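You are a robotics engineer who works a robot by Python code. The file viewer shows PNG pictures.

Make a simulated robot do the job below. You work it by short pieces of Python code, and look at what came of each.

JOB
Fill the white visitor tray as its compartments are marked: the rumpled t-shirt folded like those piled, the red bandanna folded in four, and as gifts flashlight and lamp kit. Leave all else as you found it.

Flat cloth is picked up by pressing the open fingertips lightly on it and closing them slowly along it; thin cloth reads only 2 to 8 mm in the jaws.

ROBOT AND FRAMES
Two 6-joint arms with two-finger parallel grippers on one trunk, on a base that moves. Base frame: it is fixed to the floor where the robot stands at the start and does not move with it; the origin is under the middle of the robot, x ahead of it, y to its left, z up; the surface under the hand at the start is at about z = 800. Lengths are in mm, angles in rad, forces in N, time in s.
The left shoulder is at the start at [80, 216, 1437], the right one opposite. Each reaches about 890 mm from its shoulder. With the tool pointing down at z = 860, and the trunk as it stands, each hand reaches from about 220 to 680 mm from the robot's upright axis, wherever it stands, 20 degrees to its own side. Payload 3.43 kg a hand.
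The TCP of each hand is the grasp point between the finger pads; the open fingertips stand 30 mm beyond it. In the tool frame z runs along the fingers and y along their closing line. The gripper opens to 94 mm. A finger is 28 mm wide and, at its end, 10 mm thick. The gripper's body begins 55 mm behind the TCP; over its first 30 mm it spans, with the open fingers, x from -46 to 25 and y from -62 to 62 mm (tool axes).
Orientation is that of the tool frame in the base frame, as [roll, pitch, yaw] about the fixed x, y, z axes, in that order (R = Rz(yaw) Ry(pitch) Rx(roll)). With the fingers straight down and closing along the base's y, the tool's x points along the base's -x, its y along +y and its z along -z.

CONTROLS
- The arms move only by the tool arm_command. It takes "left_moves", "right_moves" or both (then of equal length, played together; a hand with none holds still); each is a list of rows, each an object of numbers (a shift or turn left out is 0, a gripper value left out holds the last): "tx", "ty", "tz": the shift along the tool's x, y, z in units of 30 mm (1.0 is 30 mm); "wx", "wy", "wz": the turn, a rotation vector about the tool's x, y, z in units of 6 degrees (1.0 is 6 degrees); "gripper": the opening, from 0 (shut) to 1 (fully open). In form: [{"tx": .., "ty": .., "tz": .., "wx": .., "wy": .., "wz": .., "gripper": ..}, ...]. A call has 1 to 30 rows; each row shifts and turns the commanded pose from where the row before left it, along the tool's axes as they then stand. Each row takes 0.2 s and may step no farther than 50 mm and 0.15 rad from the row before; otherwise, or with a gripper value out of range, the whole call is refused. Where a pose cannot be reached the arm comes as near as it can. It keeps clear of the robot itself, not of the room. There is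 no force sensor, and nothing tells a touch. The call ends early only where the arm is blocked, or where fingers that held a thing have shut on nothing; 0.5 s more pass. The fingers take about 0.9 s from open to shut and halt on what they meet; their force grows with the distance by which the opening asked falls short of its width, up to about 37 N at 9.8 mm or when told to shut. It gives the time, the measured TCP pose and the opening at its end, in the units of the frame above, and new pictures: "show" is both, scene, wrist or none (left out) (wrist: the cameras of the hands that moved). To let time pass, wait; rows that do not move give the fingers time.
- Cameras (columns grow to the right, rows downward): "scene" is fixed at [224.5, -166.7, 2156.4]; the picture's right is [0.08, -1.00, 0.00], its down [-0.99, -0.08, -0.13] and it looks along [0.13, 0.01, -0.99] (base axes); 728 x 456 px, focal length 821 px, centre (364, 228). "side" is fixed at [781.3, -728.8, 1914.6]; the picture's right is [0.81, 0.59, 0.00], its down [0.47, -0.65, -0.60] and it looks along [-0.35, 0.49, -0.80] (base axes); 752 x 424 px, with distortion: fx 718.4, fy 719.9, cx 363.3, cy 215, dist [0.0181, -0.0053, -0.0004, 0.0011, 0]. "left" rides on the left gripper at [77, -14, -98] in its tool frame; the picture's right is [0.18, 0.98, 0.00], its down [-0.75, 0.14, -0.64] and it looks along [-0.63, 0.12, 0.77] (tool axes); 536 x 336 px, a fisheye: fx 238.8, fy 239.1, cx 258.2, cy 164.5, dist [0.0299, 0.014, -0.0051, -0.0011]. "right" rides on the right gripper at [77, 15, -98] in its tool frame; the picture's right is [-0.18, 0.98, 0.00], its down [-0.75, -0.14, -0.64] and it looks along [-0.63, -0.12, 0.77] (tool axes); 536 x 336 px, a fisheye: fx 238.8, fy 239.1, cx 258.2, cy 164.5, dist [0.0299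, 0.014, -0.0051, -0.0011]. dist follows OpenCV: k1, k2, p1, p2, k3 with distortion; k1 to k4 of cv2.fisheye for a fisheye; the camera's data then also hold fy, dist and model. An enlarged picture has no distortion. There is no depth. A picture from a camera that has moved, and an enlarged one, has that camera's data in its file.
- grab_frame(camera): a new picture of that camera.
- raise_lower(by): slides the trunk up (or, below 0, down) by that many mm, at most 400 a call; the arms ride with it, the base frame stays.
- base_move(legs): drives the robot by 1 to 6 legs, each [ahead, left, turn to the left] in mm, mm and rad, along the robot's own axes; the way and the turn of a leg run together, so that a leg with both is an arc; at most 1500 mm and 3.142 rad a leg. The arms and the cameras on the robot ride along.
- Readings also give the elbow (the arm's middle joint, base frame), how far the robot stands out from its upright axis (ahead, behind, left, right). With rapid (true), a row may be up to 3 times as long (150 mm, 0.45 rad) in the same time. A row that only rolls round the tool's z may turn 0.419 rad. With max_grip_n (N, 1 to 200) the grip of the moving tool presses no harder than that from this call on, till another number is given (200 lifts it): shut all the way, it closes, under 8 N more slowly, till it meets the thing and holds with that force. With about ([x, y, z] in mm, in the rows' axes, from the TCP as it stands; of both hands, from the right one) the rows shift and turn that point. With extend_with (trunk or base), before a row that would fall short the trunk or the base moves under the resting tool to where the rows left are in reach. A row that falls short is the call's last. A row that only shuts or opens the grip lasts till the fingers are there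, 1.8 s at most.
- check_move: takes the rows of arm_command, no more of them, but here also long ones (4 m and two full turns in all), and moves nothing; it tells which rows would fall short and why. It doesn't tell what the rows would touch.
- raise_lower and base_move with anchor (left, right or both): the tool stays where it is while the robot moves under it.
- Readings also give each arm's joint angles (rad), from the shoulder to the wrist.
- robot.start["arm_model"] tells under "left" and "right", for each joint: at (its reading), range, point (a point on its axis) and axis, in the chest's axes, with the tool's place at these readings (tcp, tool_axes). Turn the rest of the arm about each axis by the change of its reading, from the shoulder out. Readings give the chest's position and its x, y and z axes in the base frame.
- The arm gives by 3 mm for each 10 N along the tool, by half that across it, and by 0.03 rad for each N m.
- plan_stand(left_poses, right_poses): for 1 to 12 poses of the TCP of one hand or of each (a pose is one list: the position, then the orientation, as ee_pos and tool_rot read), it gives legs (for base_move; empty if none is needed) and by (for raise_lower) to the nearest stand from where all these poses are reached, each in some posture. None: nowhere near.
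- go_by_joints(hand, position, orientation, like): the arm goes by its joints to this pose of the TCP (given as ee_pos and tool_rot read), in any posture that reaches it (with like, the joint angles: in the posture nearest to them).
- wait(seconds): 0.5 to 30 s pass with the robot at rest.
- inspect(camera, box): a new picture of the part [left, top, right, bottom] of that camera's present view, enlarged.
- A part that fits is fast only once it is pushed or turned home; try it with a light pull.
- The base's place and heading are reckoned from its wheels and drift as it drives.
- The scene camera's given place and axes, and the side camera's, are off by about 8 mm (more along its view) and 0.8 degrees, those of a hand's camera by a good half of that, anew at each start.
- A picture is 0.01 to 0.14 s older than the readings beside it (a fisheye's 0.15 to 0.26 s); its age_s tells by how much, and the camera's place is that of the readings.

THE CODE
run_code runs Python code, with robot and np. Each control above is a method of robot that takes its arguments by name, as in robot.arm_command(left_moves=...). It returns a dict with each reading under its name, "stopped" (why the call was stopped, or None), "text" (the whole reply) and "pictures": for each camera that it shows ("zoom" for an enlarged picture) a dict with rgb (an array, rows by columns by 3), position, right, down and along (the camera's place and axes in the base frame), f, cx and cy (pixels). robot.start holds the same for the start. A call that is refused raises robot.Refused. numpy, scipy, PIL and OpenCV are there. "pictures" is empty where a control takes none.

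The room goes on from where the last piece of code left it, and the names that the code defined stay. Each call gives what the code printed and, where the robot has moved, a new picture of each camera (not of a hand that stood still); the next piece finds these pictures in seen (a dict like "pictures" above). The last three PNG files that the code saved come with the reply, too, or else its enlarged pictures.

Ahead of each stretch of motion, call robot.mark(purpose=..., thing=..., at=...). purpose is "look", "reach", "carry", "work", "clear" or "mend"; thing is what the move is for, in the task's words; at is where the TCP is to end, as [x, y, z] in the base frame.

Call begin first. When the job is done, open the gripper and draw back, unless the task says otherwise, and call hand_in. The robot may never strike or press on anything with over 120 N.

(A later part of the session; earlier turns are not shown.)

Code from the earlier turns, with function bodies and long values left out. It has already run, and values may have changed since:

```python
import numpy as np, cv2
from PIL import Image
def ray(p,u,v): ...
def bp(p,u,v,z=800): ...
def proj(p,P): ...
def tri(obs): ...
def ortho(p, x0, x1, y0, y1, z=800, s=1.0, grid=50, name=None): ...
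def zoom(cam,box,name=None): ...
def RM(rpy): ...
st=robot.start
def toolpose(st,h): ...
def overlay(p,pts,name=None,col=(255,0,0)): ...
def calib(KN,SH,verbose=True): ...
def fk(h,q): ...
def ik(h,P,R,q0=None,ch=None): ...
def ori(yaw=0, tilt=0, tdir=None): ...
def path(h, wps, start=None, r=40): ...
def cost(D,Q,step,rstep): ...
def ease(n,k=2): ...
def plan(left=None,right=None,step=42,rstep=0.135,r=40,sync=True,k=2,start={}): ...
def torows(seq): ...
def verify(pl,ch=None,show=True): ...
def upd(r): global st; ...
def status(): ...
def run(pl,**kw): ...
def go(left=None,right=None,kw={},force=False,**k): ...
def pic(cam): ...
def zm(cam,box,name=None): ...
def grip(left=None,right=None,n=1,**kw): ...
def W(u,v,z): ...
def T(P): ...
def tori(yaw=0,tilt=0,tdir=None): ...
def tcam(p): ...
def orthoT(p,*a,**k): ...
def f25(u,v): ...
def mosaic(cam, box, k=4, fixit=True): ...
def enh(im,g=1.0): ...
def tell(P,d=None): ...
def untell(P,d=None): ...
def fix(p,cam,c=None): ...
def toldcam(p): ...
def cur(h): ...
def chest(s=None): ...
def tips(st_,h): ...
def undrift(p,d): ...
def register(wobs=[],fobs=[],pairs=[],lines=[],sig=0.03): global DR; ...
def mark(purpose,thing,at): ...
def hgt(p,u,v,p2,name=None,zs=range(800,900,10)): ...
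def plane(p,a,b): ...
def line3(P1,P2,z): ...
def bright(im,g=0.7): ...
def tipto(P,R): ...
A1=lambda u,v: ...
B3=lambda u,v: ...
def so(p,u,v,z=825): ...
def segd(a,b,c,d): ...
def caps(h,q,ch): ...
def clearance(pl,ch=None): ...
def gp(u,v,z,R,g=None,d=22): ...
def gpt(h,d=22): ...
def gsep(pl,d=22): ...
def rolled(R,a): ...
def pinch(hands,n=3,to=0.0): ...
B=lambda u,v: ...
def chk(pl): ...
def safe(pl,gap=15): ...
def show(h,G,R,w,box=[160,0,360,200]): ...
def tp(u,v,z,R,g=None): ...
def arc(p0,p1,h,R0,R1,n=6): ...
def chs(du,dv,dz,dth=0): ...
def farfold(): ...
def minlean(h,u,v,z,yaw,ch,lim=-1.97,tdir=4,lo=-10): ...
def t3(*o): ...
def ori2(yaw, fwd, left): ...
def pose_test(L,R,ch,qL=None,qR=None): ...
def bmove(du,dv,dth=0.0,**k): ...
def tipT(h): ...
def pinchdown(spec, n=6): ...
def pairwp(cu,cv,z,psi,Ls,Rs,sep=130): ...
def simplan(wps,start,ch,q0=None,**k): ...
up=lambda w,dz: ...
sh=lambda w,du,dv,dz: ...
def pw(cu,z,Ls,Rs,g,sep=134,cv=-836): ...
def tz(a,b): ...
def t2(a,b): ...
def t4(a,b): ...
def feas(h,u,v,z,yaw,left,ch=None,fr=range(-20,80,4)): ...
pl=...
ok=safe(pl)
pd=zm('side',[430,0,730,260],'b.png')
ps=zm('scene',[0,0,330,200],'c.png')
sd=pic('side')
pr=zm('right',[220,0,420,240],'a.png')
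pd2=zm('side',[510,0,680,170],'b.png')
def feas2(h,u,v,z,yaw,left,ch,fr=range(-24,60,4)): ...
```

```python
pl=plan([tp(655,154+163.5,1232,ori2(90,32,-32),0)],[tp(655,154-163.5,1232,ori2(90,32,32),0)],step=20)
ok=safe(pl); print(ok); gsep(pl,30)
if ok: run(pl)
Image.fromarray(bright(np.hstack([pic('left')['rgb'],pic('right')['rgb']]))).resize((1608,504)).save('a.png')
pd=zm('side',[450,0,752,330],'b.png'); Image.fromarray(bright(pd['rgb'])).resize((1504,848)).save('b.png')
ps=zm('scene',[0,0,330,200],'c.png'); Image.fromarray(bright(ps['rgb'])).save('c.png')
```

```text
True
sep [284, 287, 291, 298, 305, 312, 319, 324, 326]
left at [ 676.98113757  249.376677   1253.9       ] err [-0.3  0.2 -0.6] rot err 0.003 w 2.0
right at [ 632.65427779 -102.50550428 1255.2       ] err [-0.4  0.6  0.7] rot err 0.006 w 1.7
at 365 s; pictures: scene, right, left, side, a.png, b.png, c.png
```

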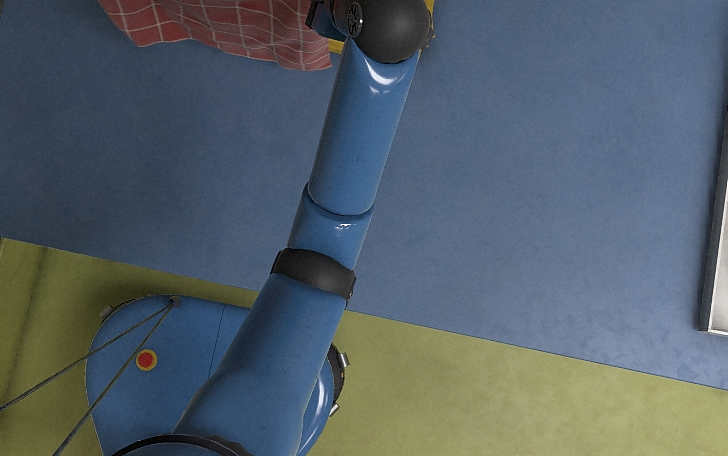

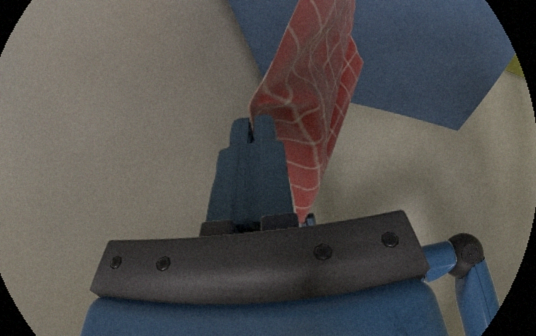

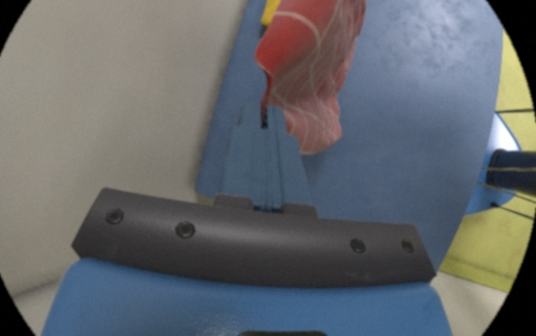

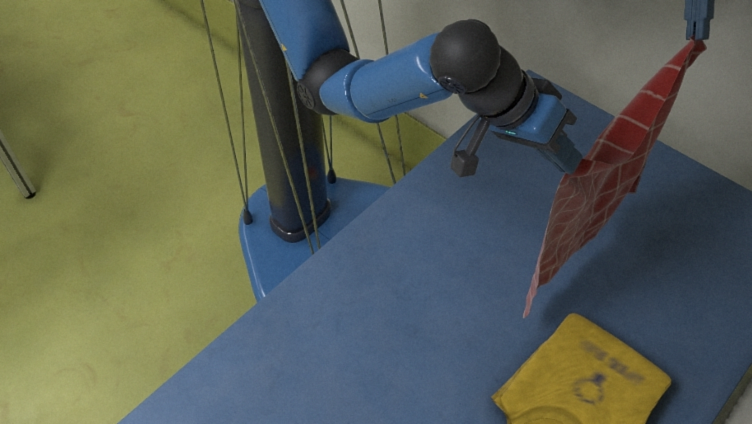

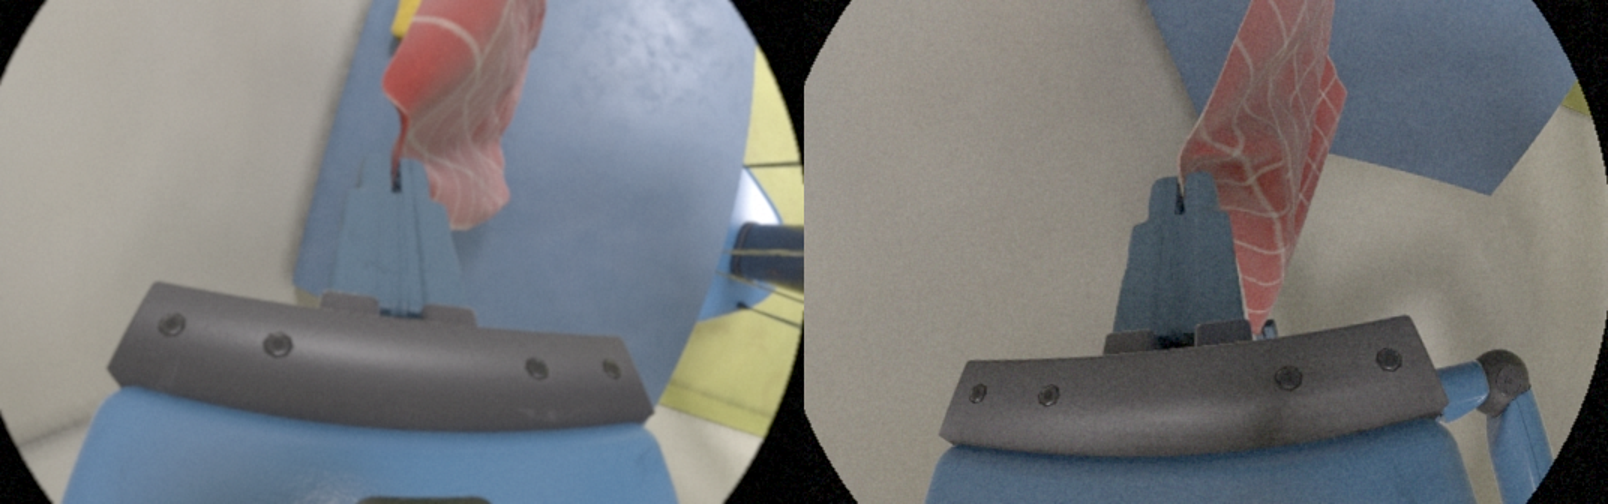

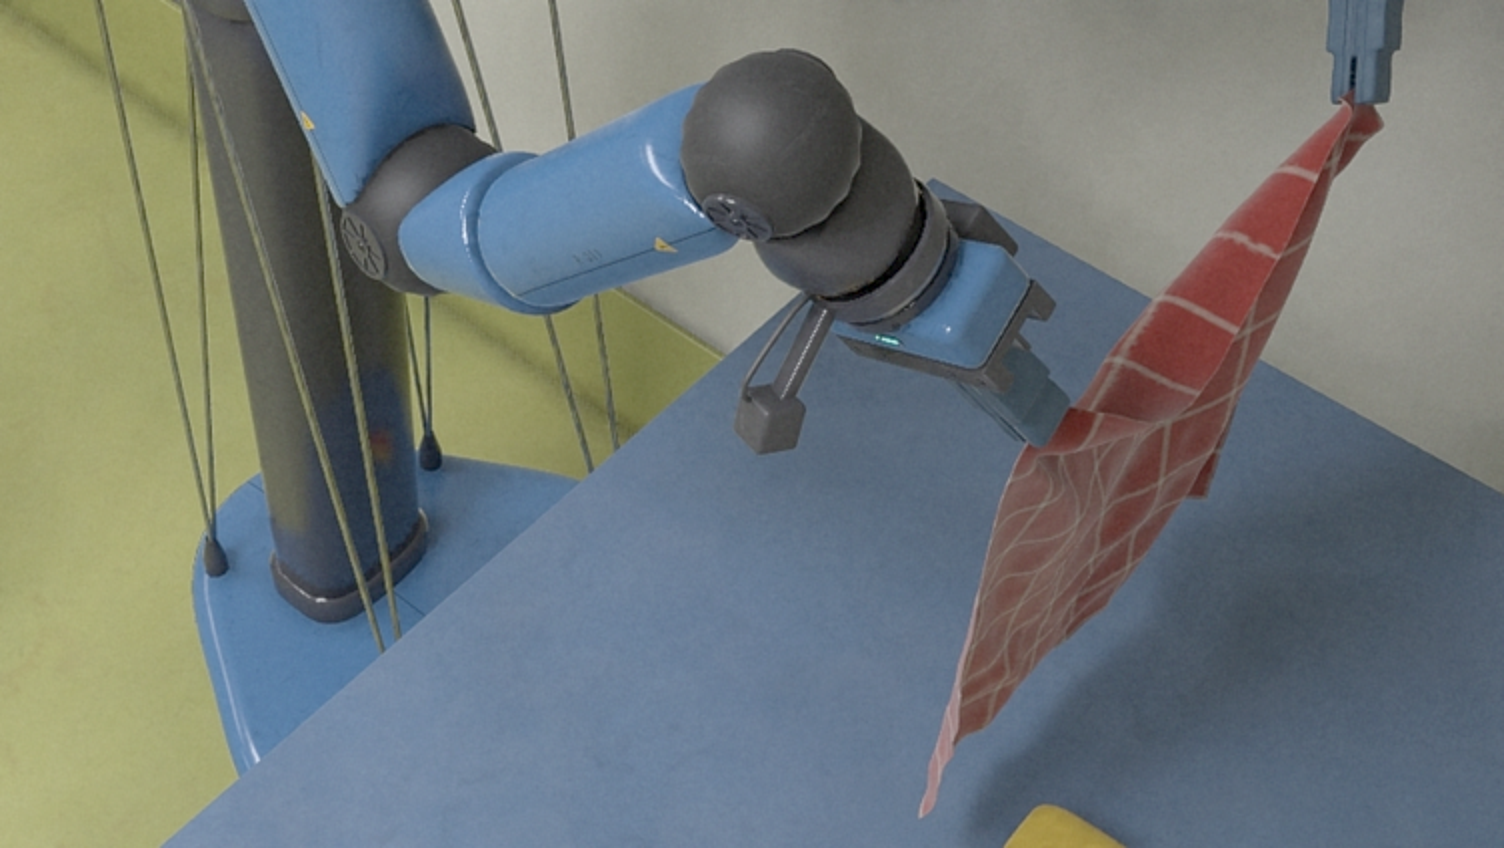

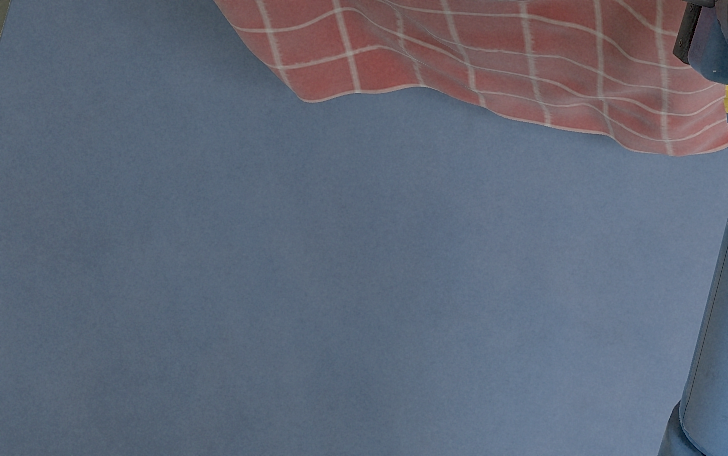

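```python
status(); print(tipT('left'),tipT('right'))
ps=zm('scene',[90,0,350,100],'a.png'); Image.fromarray(bright(ps['rgb'])).resize((1456,912)).save('a.png')
pd=zm('side',[560,20,730,220],'b.png'); Image.fromarray(bright(pd['rgb'])).resize((1504,848)).save('b.png')
pr=zm('right',[230,0,400,240],'c.png'); Image.fromarray(bright(pr['rgb'])).resize((900,900)).save('c.png')
sc=pic('scene'); sd=pic('side')
print('RB',t3((sc,331,66),(sd,526,317)))
```

```text
left [ 676.98113757  249.376677   1253.9       ] z [ 0.41 -0.52 -0.75] y [-0.88 -0.02 -0.47] w 2.0 q [0.112, 0.517, 0.0, 1.855, 0.574, -1.826, 1.751]
right [ 632.65427779 -102.50550428 1255.2       ] z [ 0.52  0.4  -0.75] y [-0.85  0.23 -0.47] w 1.7 q [0.14, 0.504, 0.0, 1.885, 0.565, -1.845, -1.379]
t 363.3 base [4.8, 161.4, -0.065] chest [4.8, 158.4, 1502.0]
[ 654.8  317.6 1231.5] [ 654.6   -9.1 1232.6]
RB (array([664. , -14.5, 862.2]), array([1.9, 1.9]))
at 365 s; pictures: a.png, b.png, c.png
```

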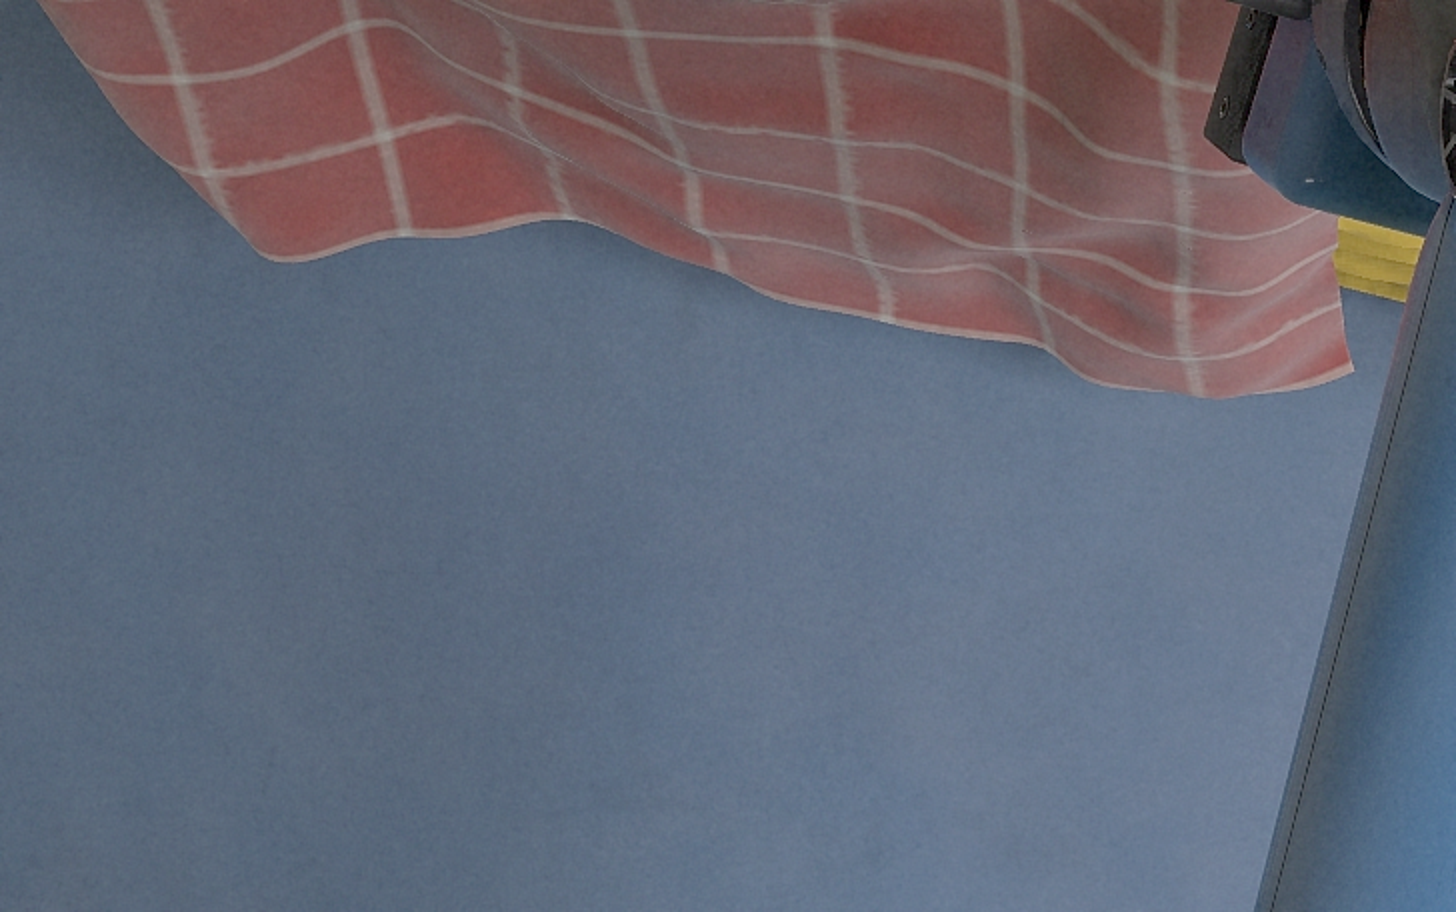

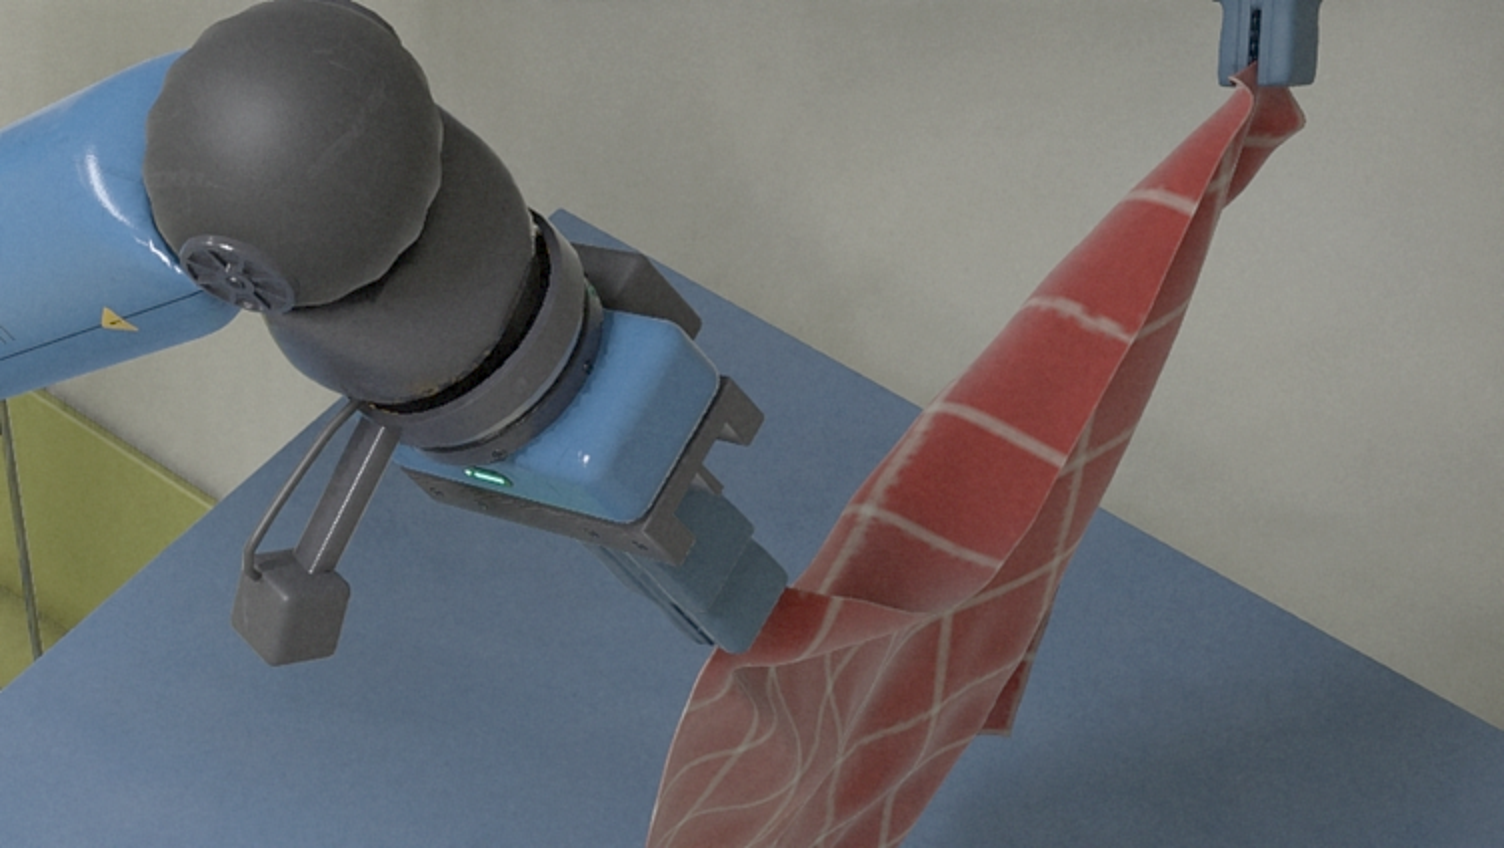

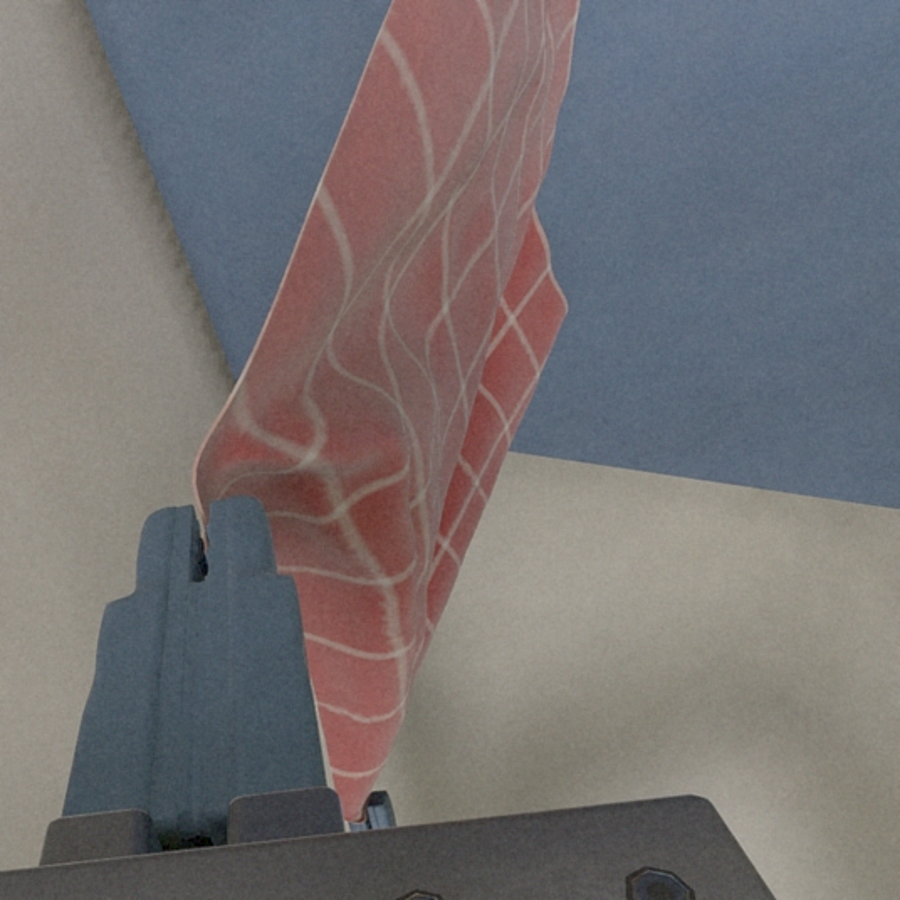

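```python
pl=plan([tp(650,154+170,1240,ori2(90,30,-12),0)],[tp(650,154-170,1240,ori2(90,32,42),0)],step=20,rstep=0.07)
ok=safe(pl); print(ok); gsep(pl,30)
ch=chs(0,0,-62)
for u,z in((620,1160),(480,1020),(370,960),(345,950),(450,930),(570,815),(595,815)):
    print('  ',u,z,feas2('left',u,154+170,z,90,-12,ch),feas2('right',u,154-170,z,90,38,ch))
if ok:
    run(pl); r_=robot.raise_lower(by=-62); upd(r_)
ps=zm('scene',[60,0,350,130],'a.png'); Image.fromarray(bright(ps['rgb'])).resize((1456,912)).save('a.png')
pd=zm('side',[500,20,730,350],'b.png'); Image.fromarray(bright(pd['rgb'])).resize((1504,848)).save('b.png')
Image.fromarray(bright(np.hstack([pic('left')['rgb'],pic('right')['rgb']]))).resize((1608,504)).save('c.png')
```

```text
True
sep [326, 327, 329, 331, 334, 337, 339, 339]
   620 1160 (28, 56) (20, 56)
   480 1020 (12, 52) (8, 56)
   370 960 (4, 20) (4, 24)
   345 950 (0, 12) (4, 16)
   450 930 (-4, 40) (-8, 44)
   570 815 (-16, 56) (-8, 56)
   595 815 (-8, 56) (-4, 56)
left at [ 671.606623    247.81315751 1265.8       ] err [0.3 0.  0.2] rot err 0.006 w 2.0
right at [ 628.12677301 -114.31658808 1259.1       ] err [-0.  -1.  -1.1] rot err 0.003 w 1.7
at 369 s; pictures: scene, right, left, side, a.png, b.png, c.png
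```

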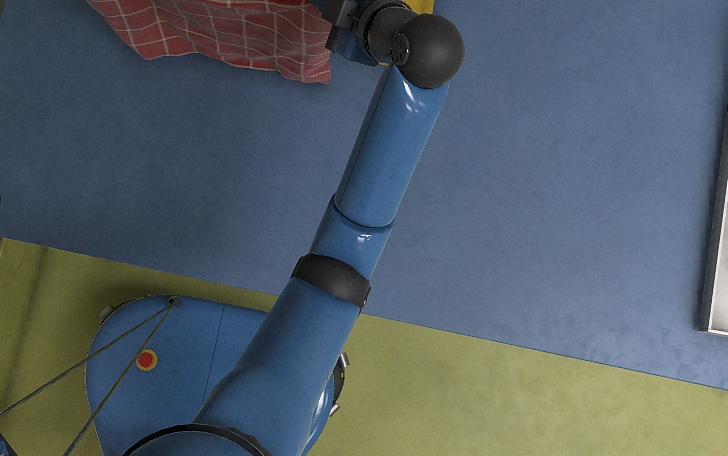

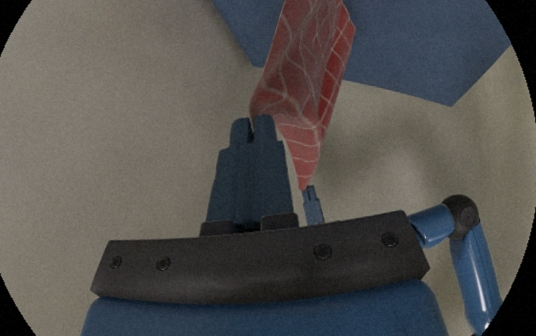

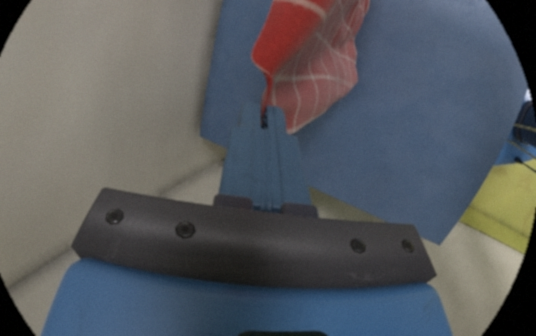

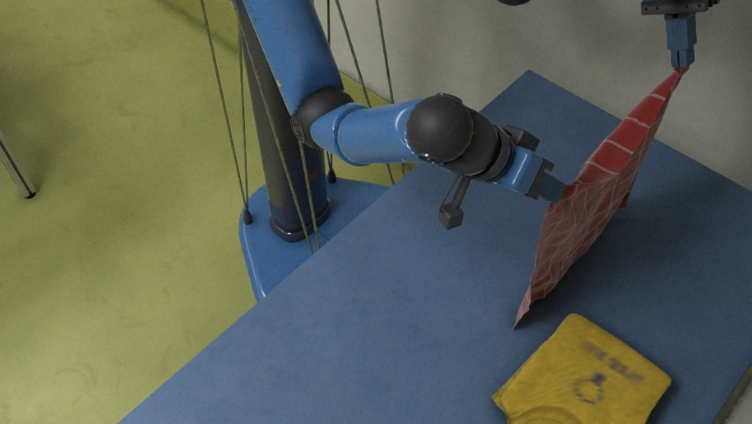

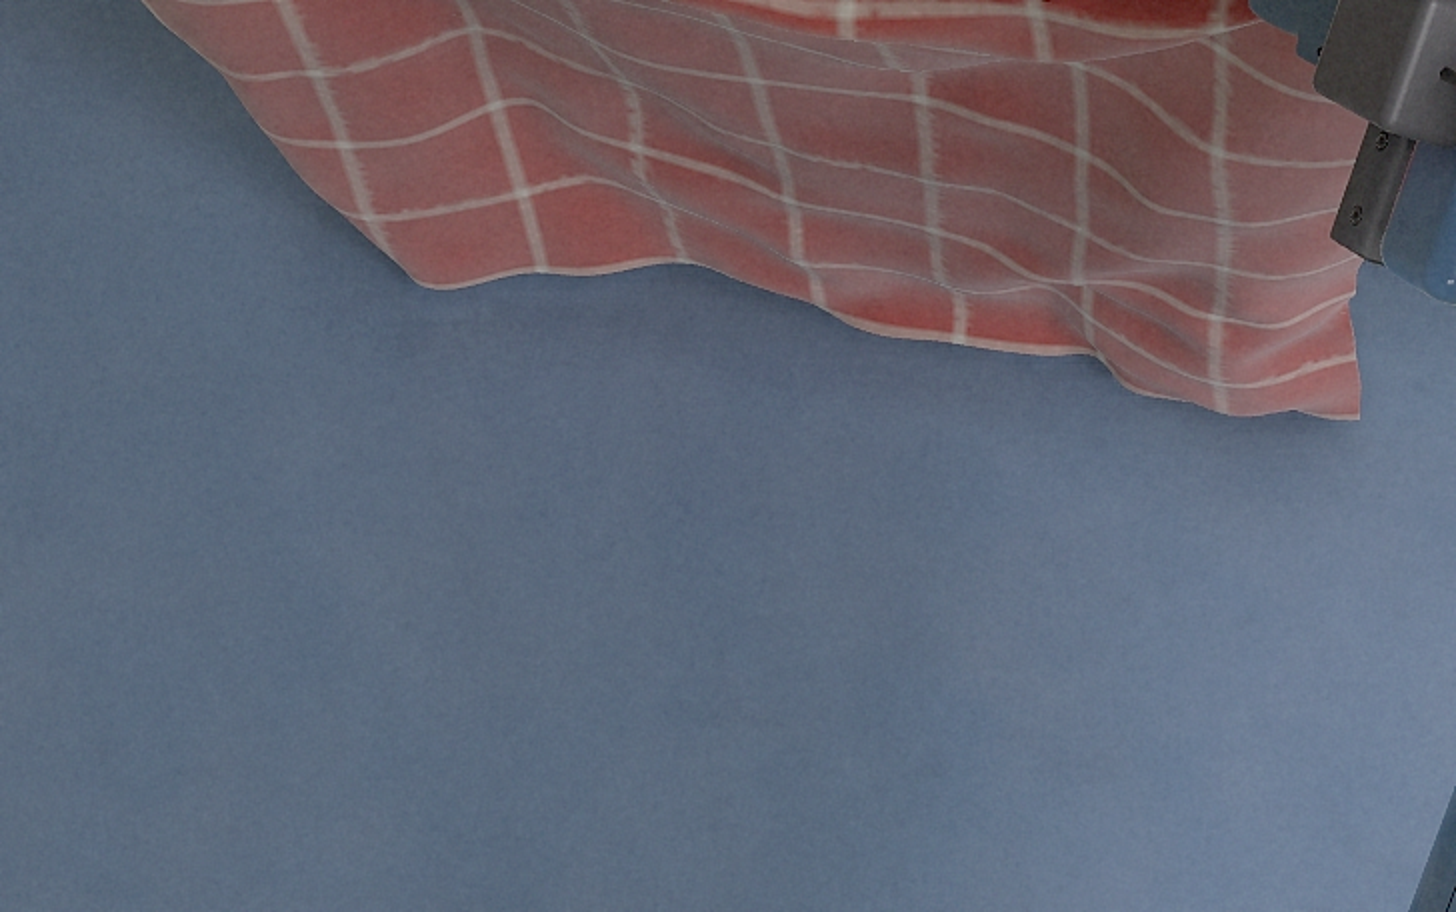

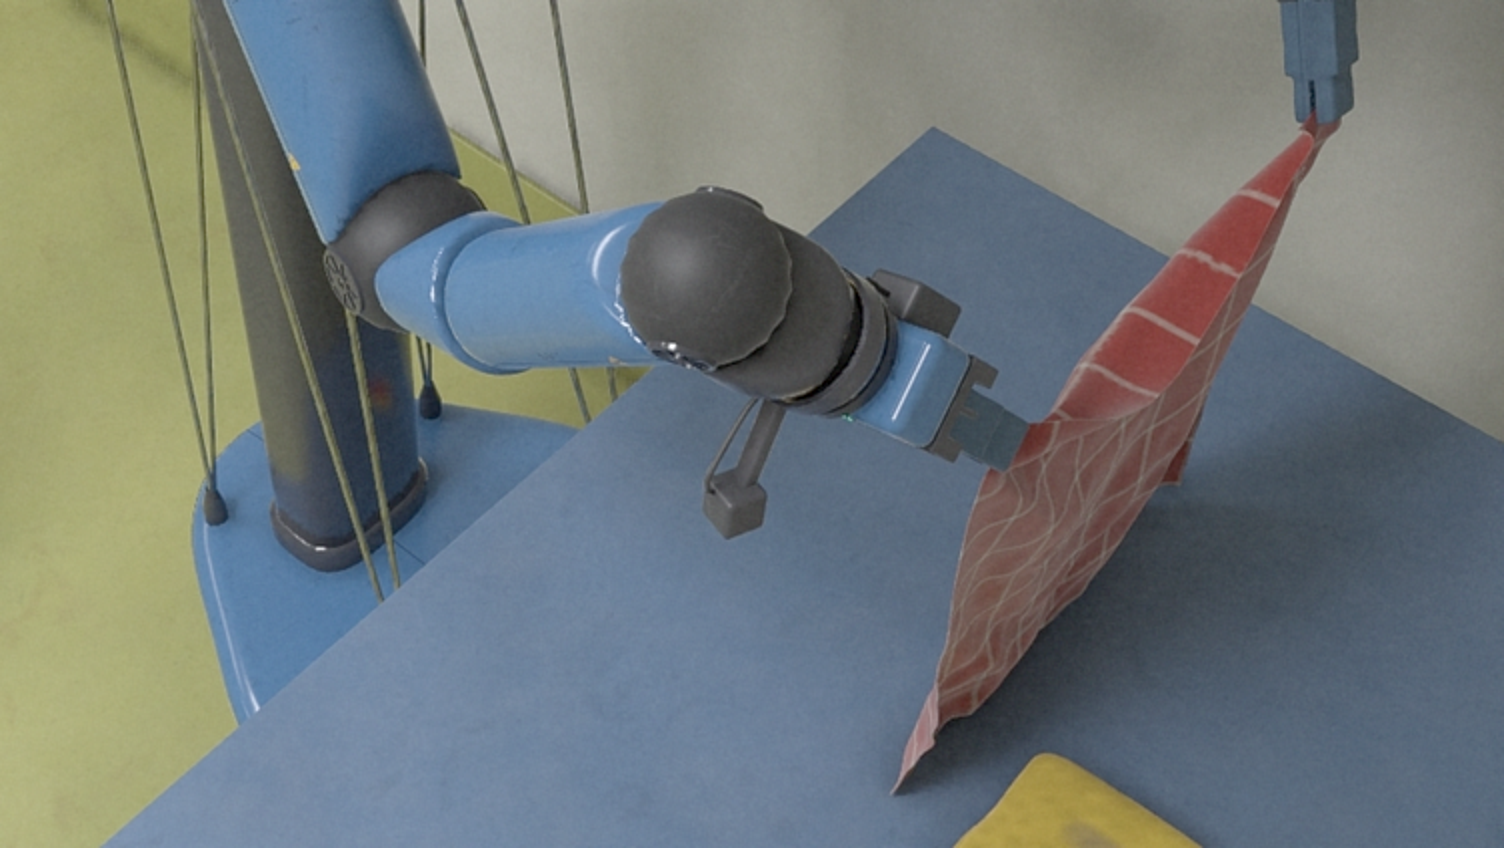

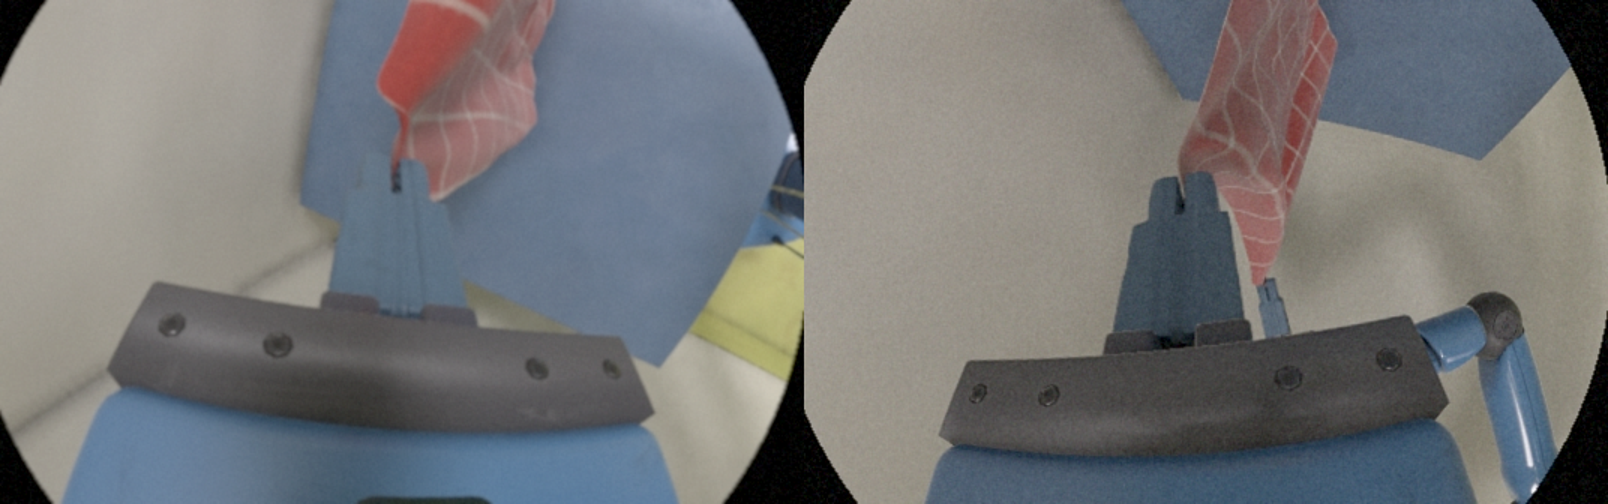

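```python
def hp(u,z,sep,f,cv=154,sl=-12,sr=38,g=0,fr=None):
    return tp(u,cv+sep/2,z,ori2(90,f,sl),g),tp(u,cv-sep/2,z,ori2(90,f if fr is None else fr,sr),g)
ws=[hp(605,1170,343,32),hp(478,1040,347,22),hp(352,952,348,8)]
pl=plan([w[0] for w in ws],[w[1] for w in ws],step=28,r=40)
ok=safe(pl); print(ok); gsep(pl,30)
if ok: run(pl)
m=mosaic('scene',[40,20,380,280],k=3); Image.fromarray(bright(orthoT(m,330,720,-70,400,z=802,s=2.4,grid=50))).save('a.png')
pd=zm('side',[380,120,700,370],'b.png'); Image.fromarray(bright(pd['rgb'])).resize((1504,848)).save('b.png')
```

```text
True
sep [339, 340, 341, 343, 343, 344, 344, 345, 346, 346, 347, 347, 347, 347, 347, 347, 347]
left at [386.7162798  290.47159575 981.3       ] err [-0.1  2.2  0.2] rot err 0.004 w 2.0
right at [340.06522111 -82.22808056 975.5       ] err [-1.1 -0.8  0. ] rot err 0.006 w 1.7
at 373 s; pictures: scene, right, left, side, a.png, b.png
```

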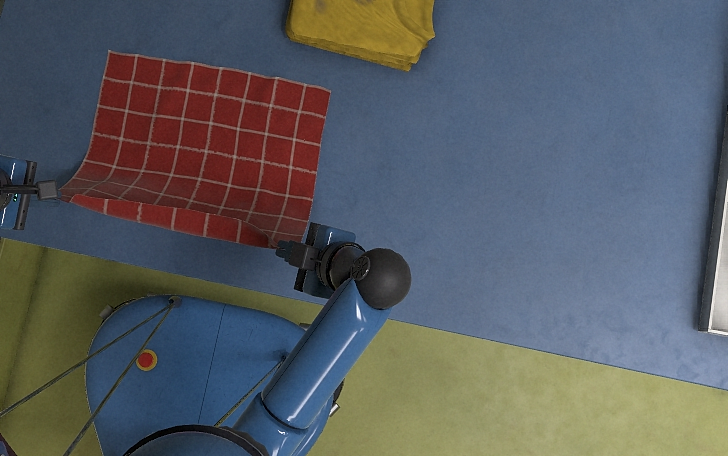

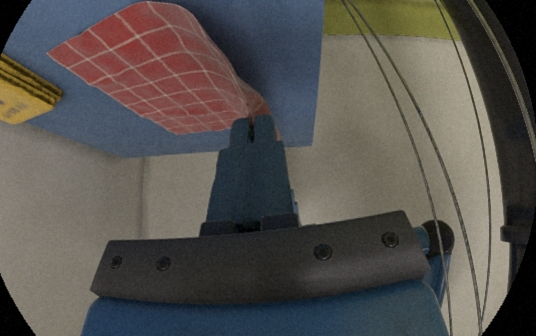

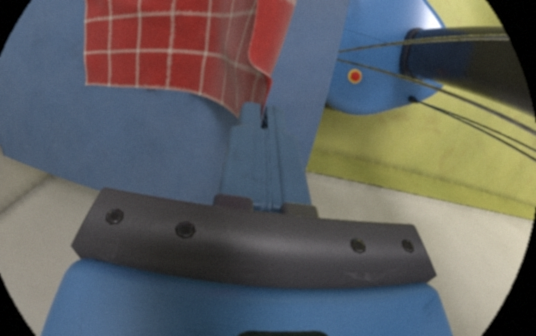

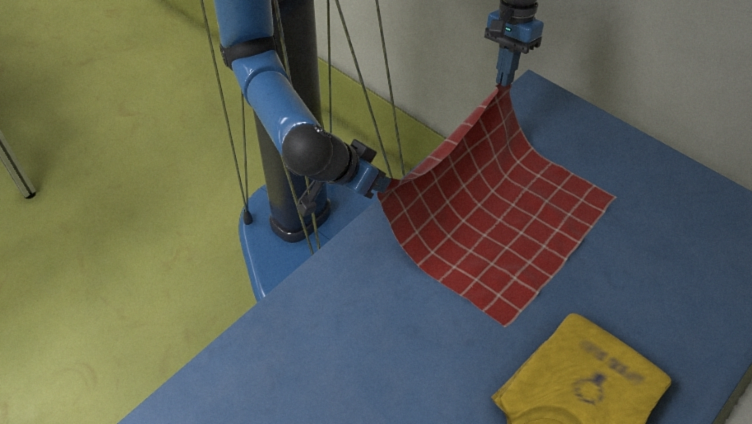

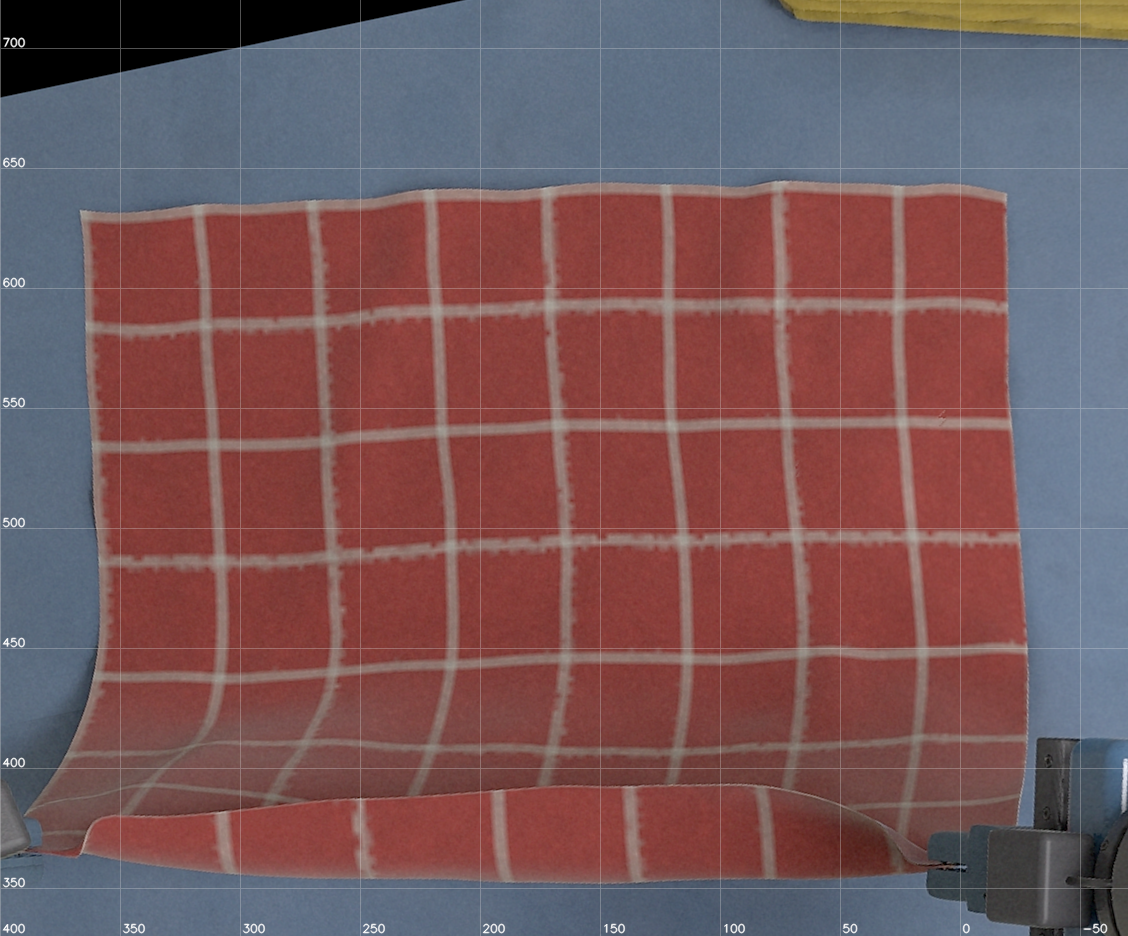

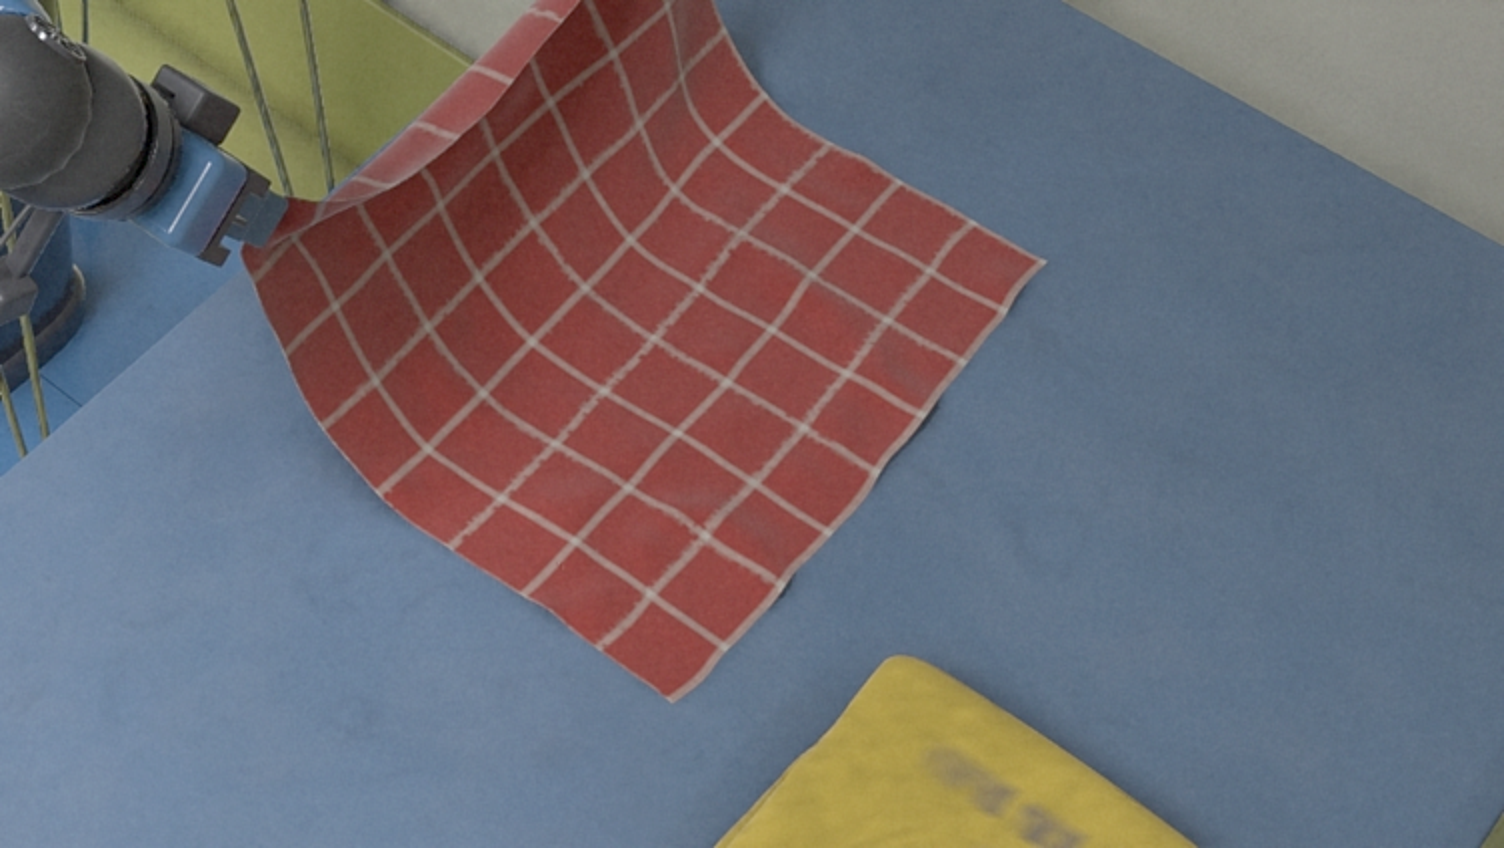

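```python
ps=zm('scene',[40,160,310,270],'a.png'); Image.fromarray(bright(ps['rgb'])).resize((1456,912)).save('a.png')
pd=zm('side',[350,60,560,215],'b.png'); Image.fromarray(bright(pd['rgb'])).resize((1504,848)).save('b.png')
pl_=zm('left',[190,0,330,150],'c.png'); pr=zm('right',[180,40,330,180],'c.png')
Image.fromarray(np.hstack([bright(pl_['rgb']),bright(pr['rgb'])])).save('c.png')
```

```text
at 373 s; pictures: a.png, b.png, c.png
```

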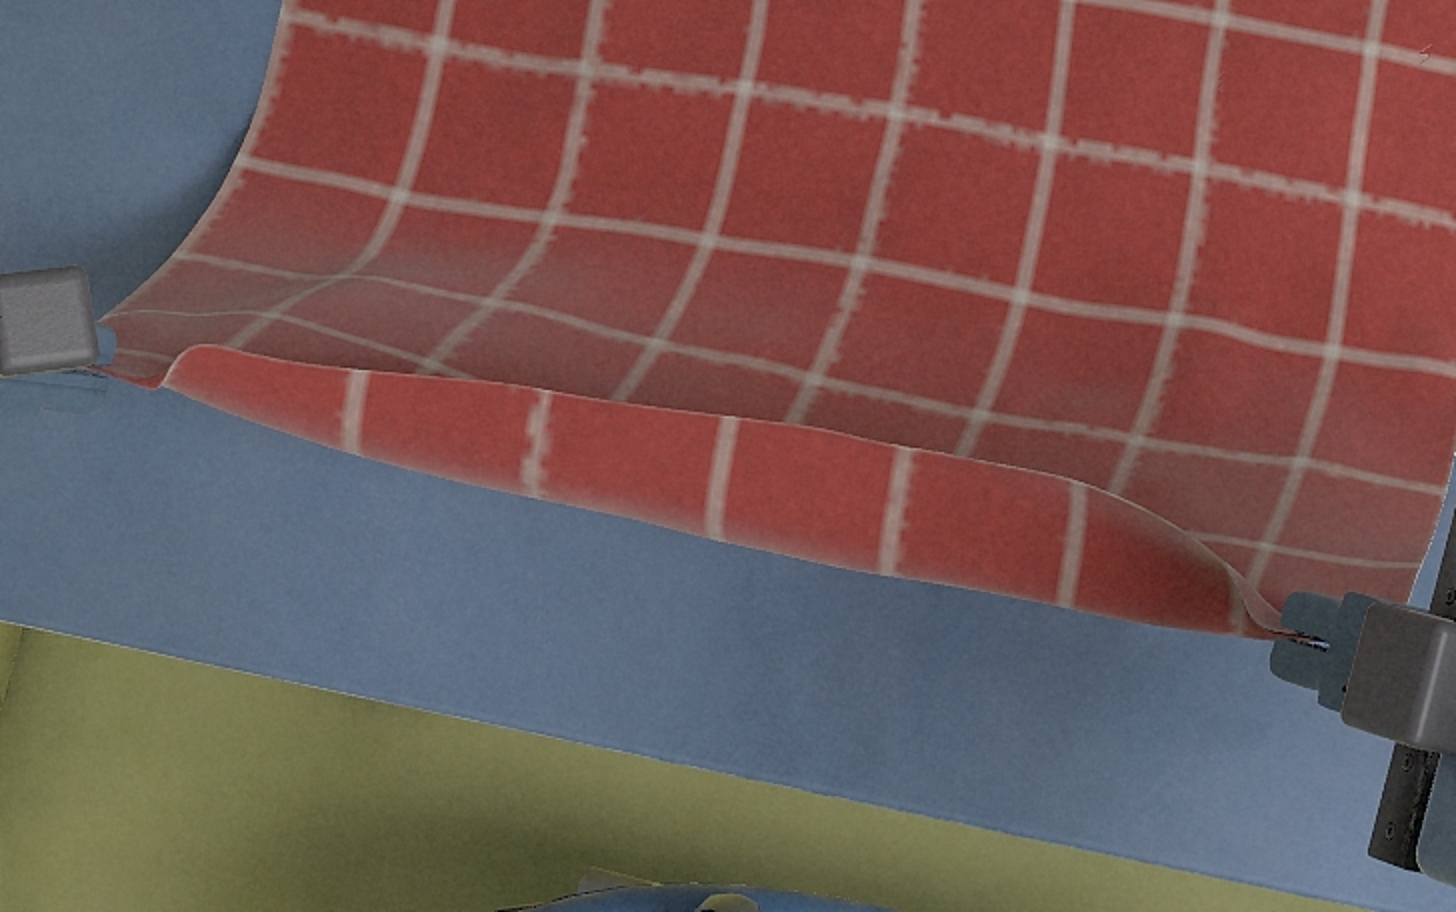

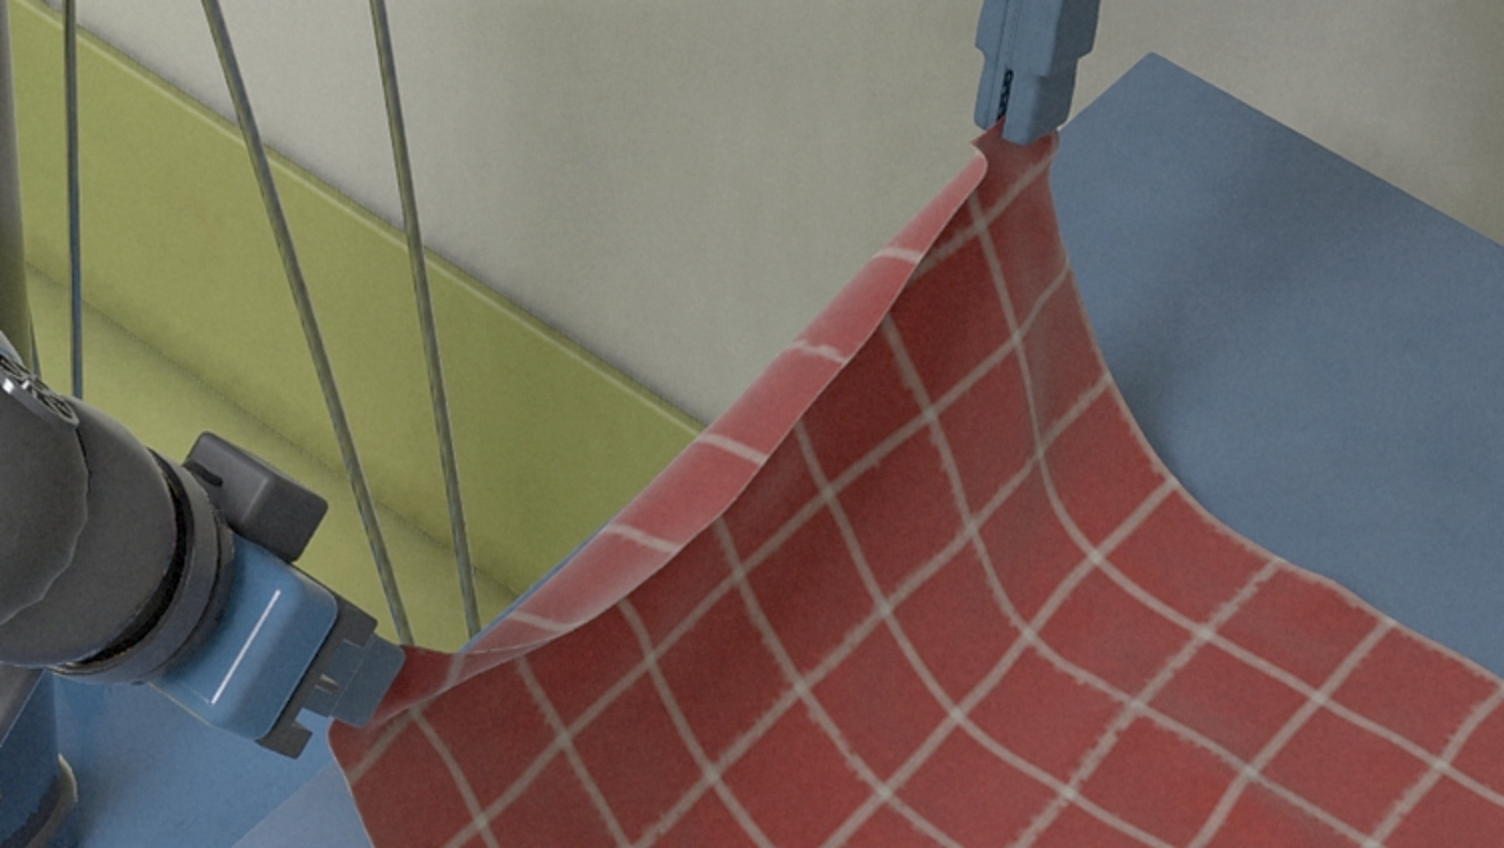

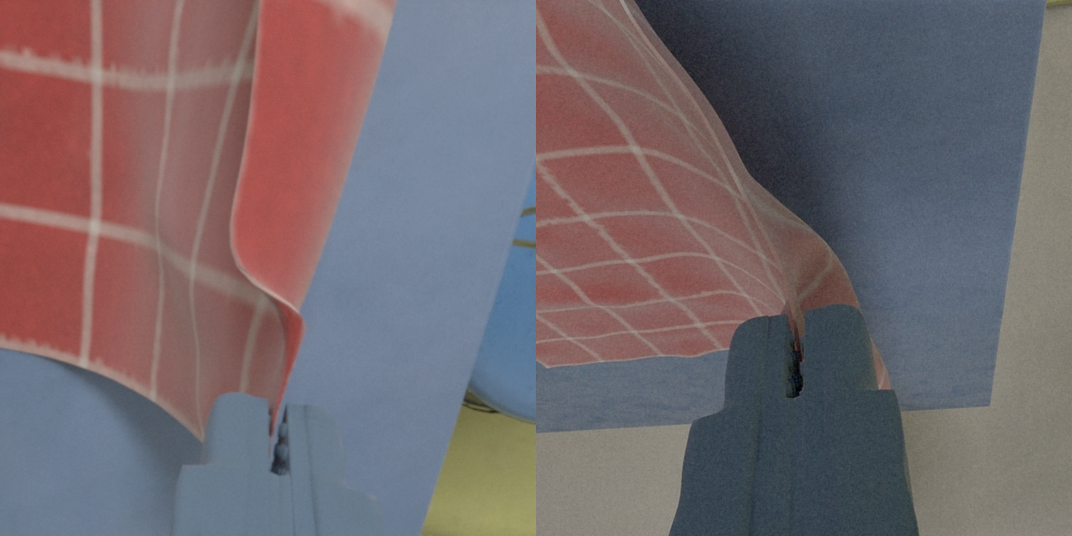

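```python
P=[]
for a,b in [((165,385),(975,145)),((358,370),(920,260)),((545,390),(845,360)),((730,418),(765,462)),((906,450),(677,551)),((1079,483),(566,631)),((1232,572),(460,655))]:
    r_=t2(a,b); P.append(r_[0]); print(r_)
P=np.array(P); print(np.linalg.norm(np.diff(P,axis=0),axis=1).round(1)); print(tipT('left'),tipT('right'))
for a,b in [((352,452),(878,257)),((535,497),(795,347)),((714,538),(703,438)),((888,573),(608,530))]: print(t2(a,b))
```

```text
(array([351.9, 305.8, 962.2]), array([1.4, 1.4]))
(array([366.7, 258.6, 950.1]), array([0.1, 0.1]))
(array([372.5, 209.6, 941.3]), array([0.2, 0.2]))
(array([376.6, 160.6, 931.4]), array([0.2, 0.2]))
(array([378.1, 111.4, 927.7]), array([0.1, 0.1]))
(array([376.4,  59.2, 931. ]), array([2.9, 2.9]))
(array([362.3,  13.9, 945.7]), array([1.7, 1.7]))
[50.9 50.1 50.2 49.4 52.3 49.7]
[351.6 330.2 952.2] [350.8 -20.8 952. ]
(array([346.7, 260.7, 936.2]), array([1.8, 1.8]))
(array([346.5, 212.1, 926.8]), array([3.3, 3.3]))
(array([345.9, 162.5, 918.9]), array([3.1, 3.1]))
(array([345.8, 113.1, 912.1]), array([1.9, 1.9]))
at 373 s; pictures: none, as the robot has not moved
```

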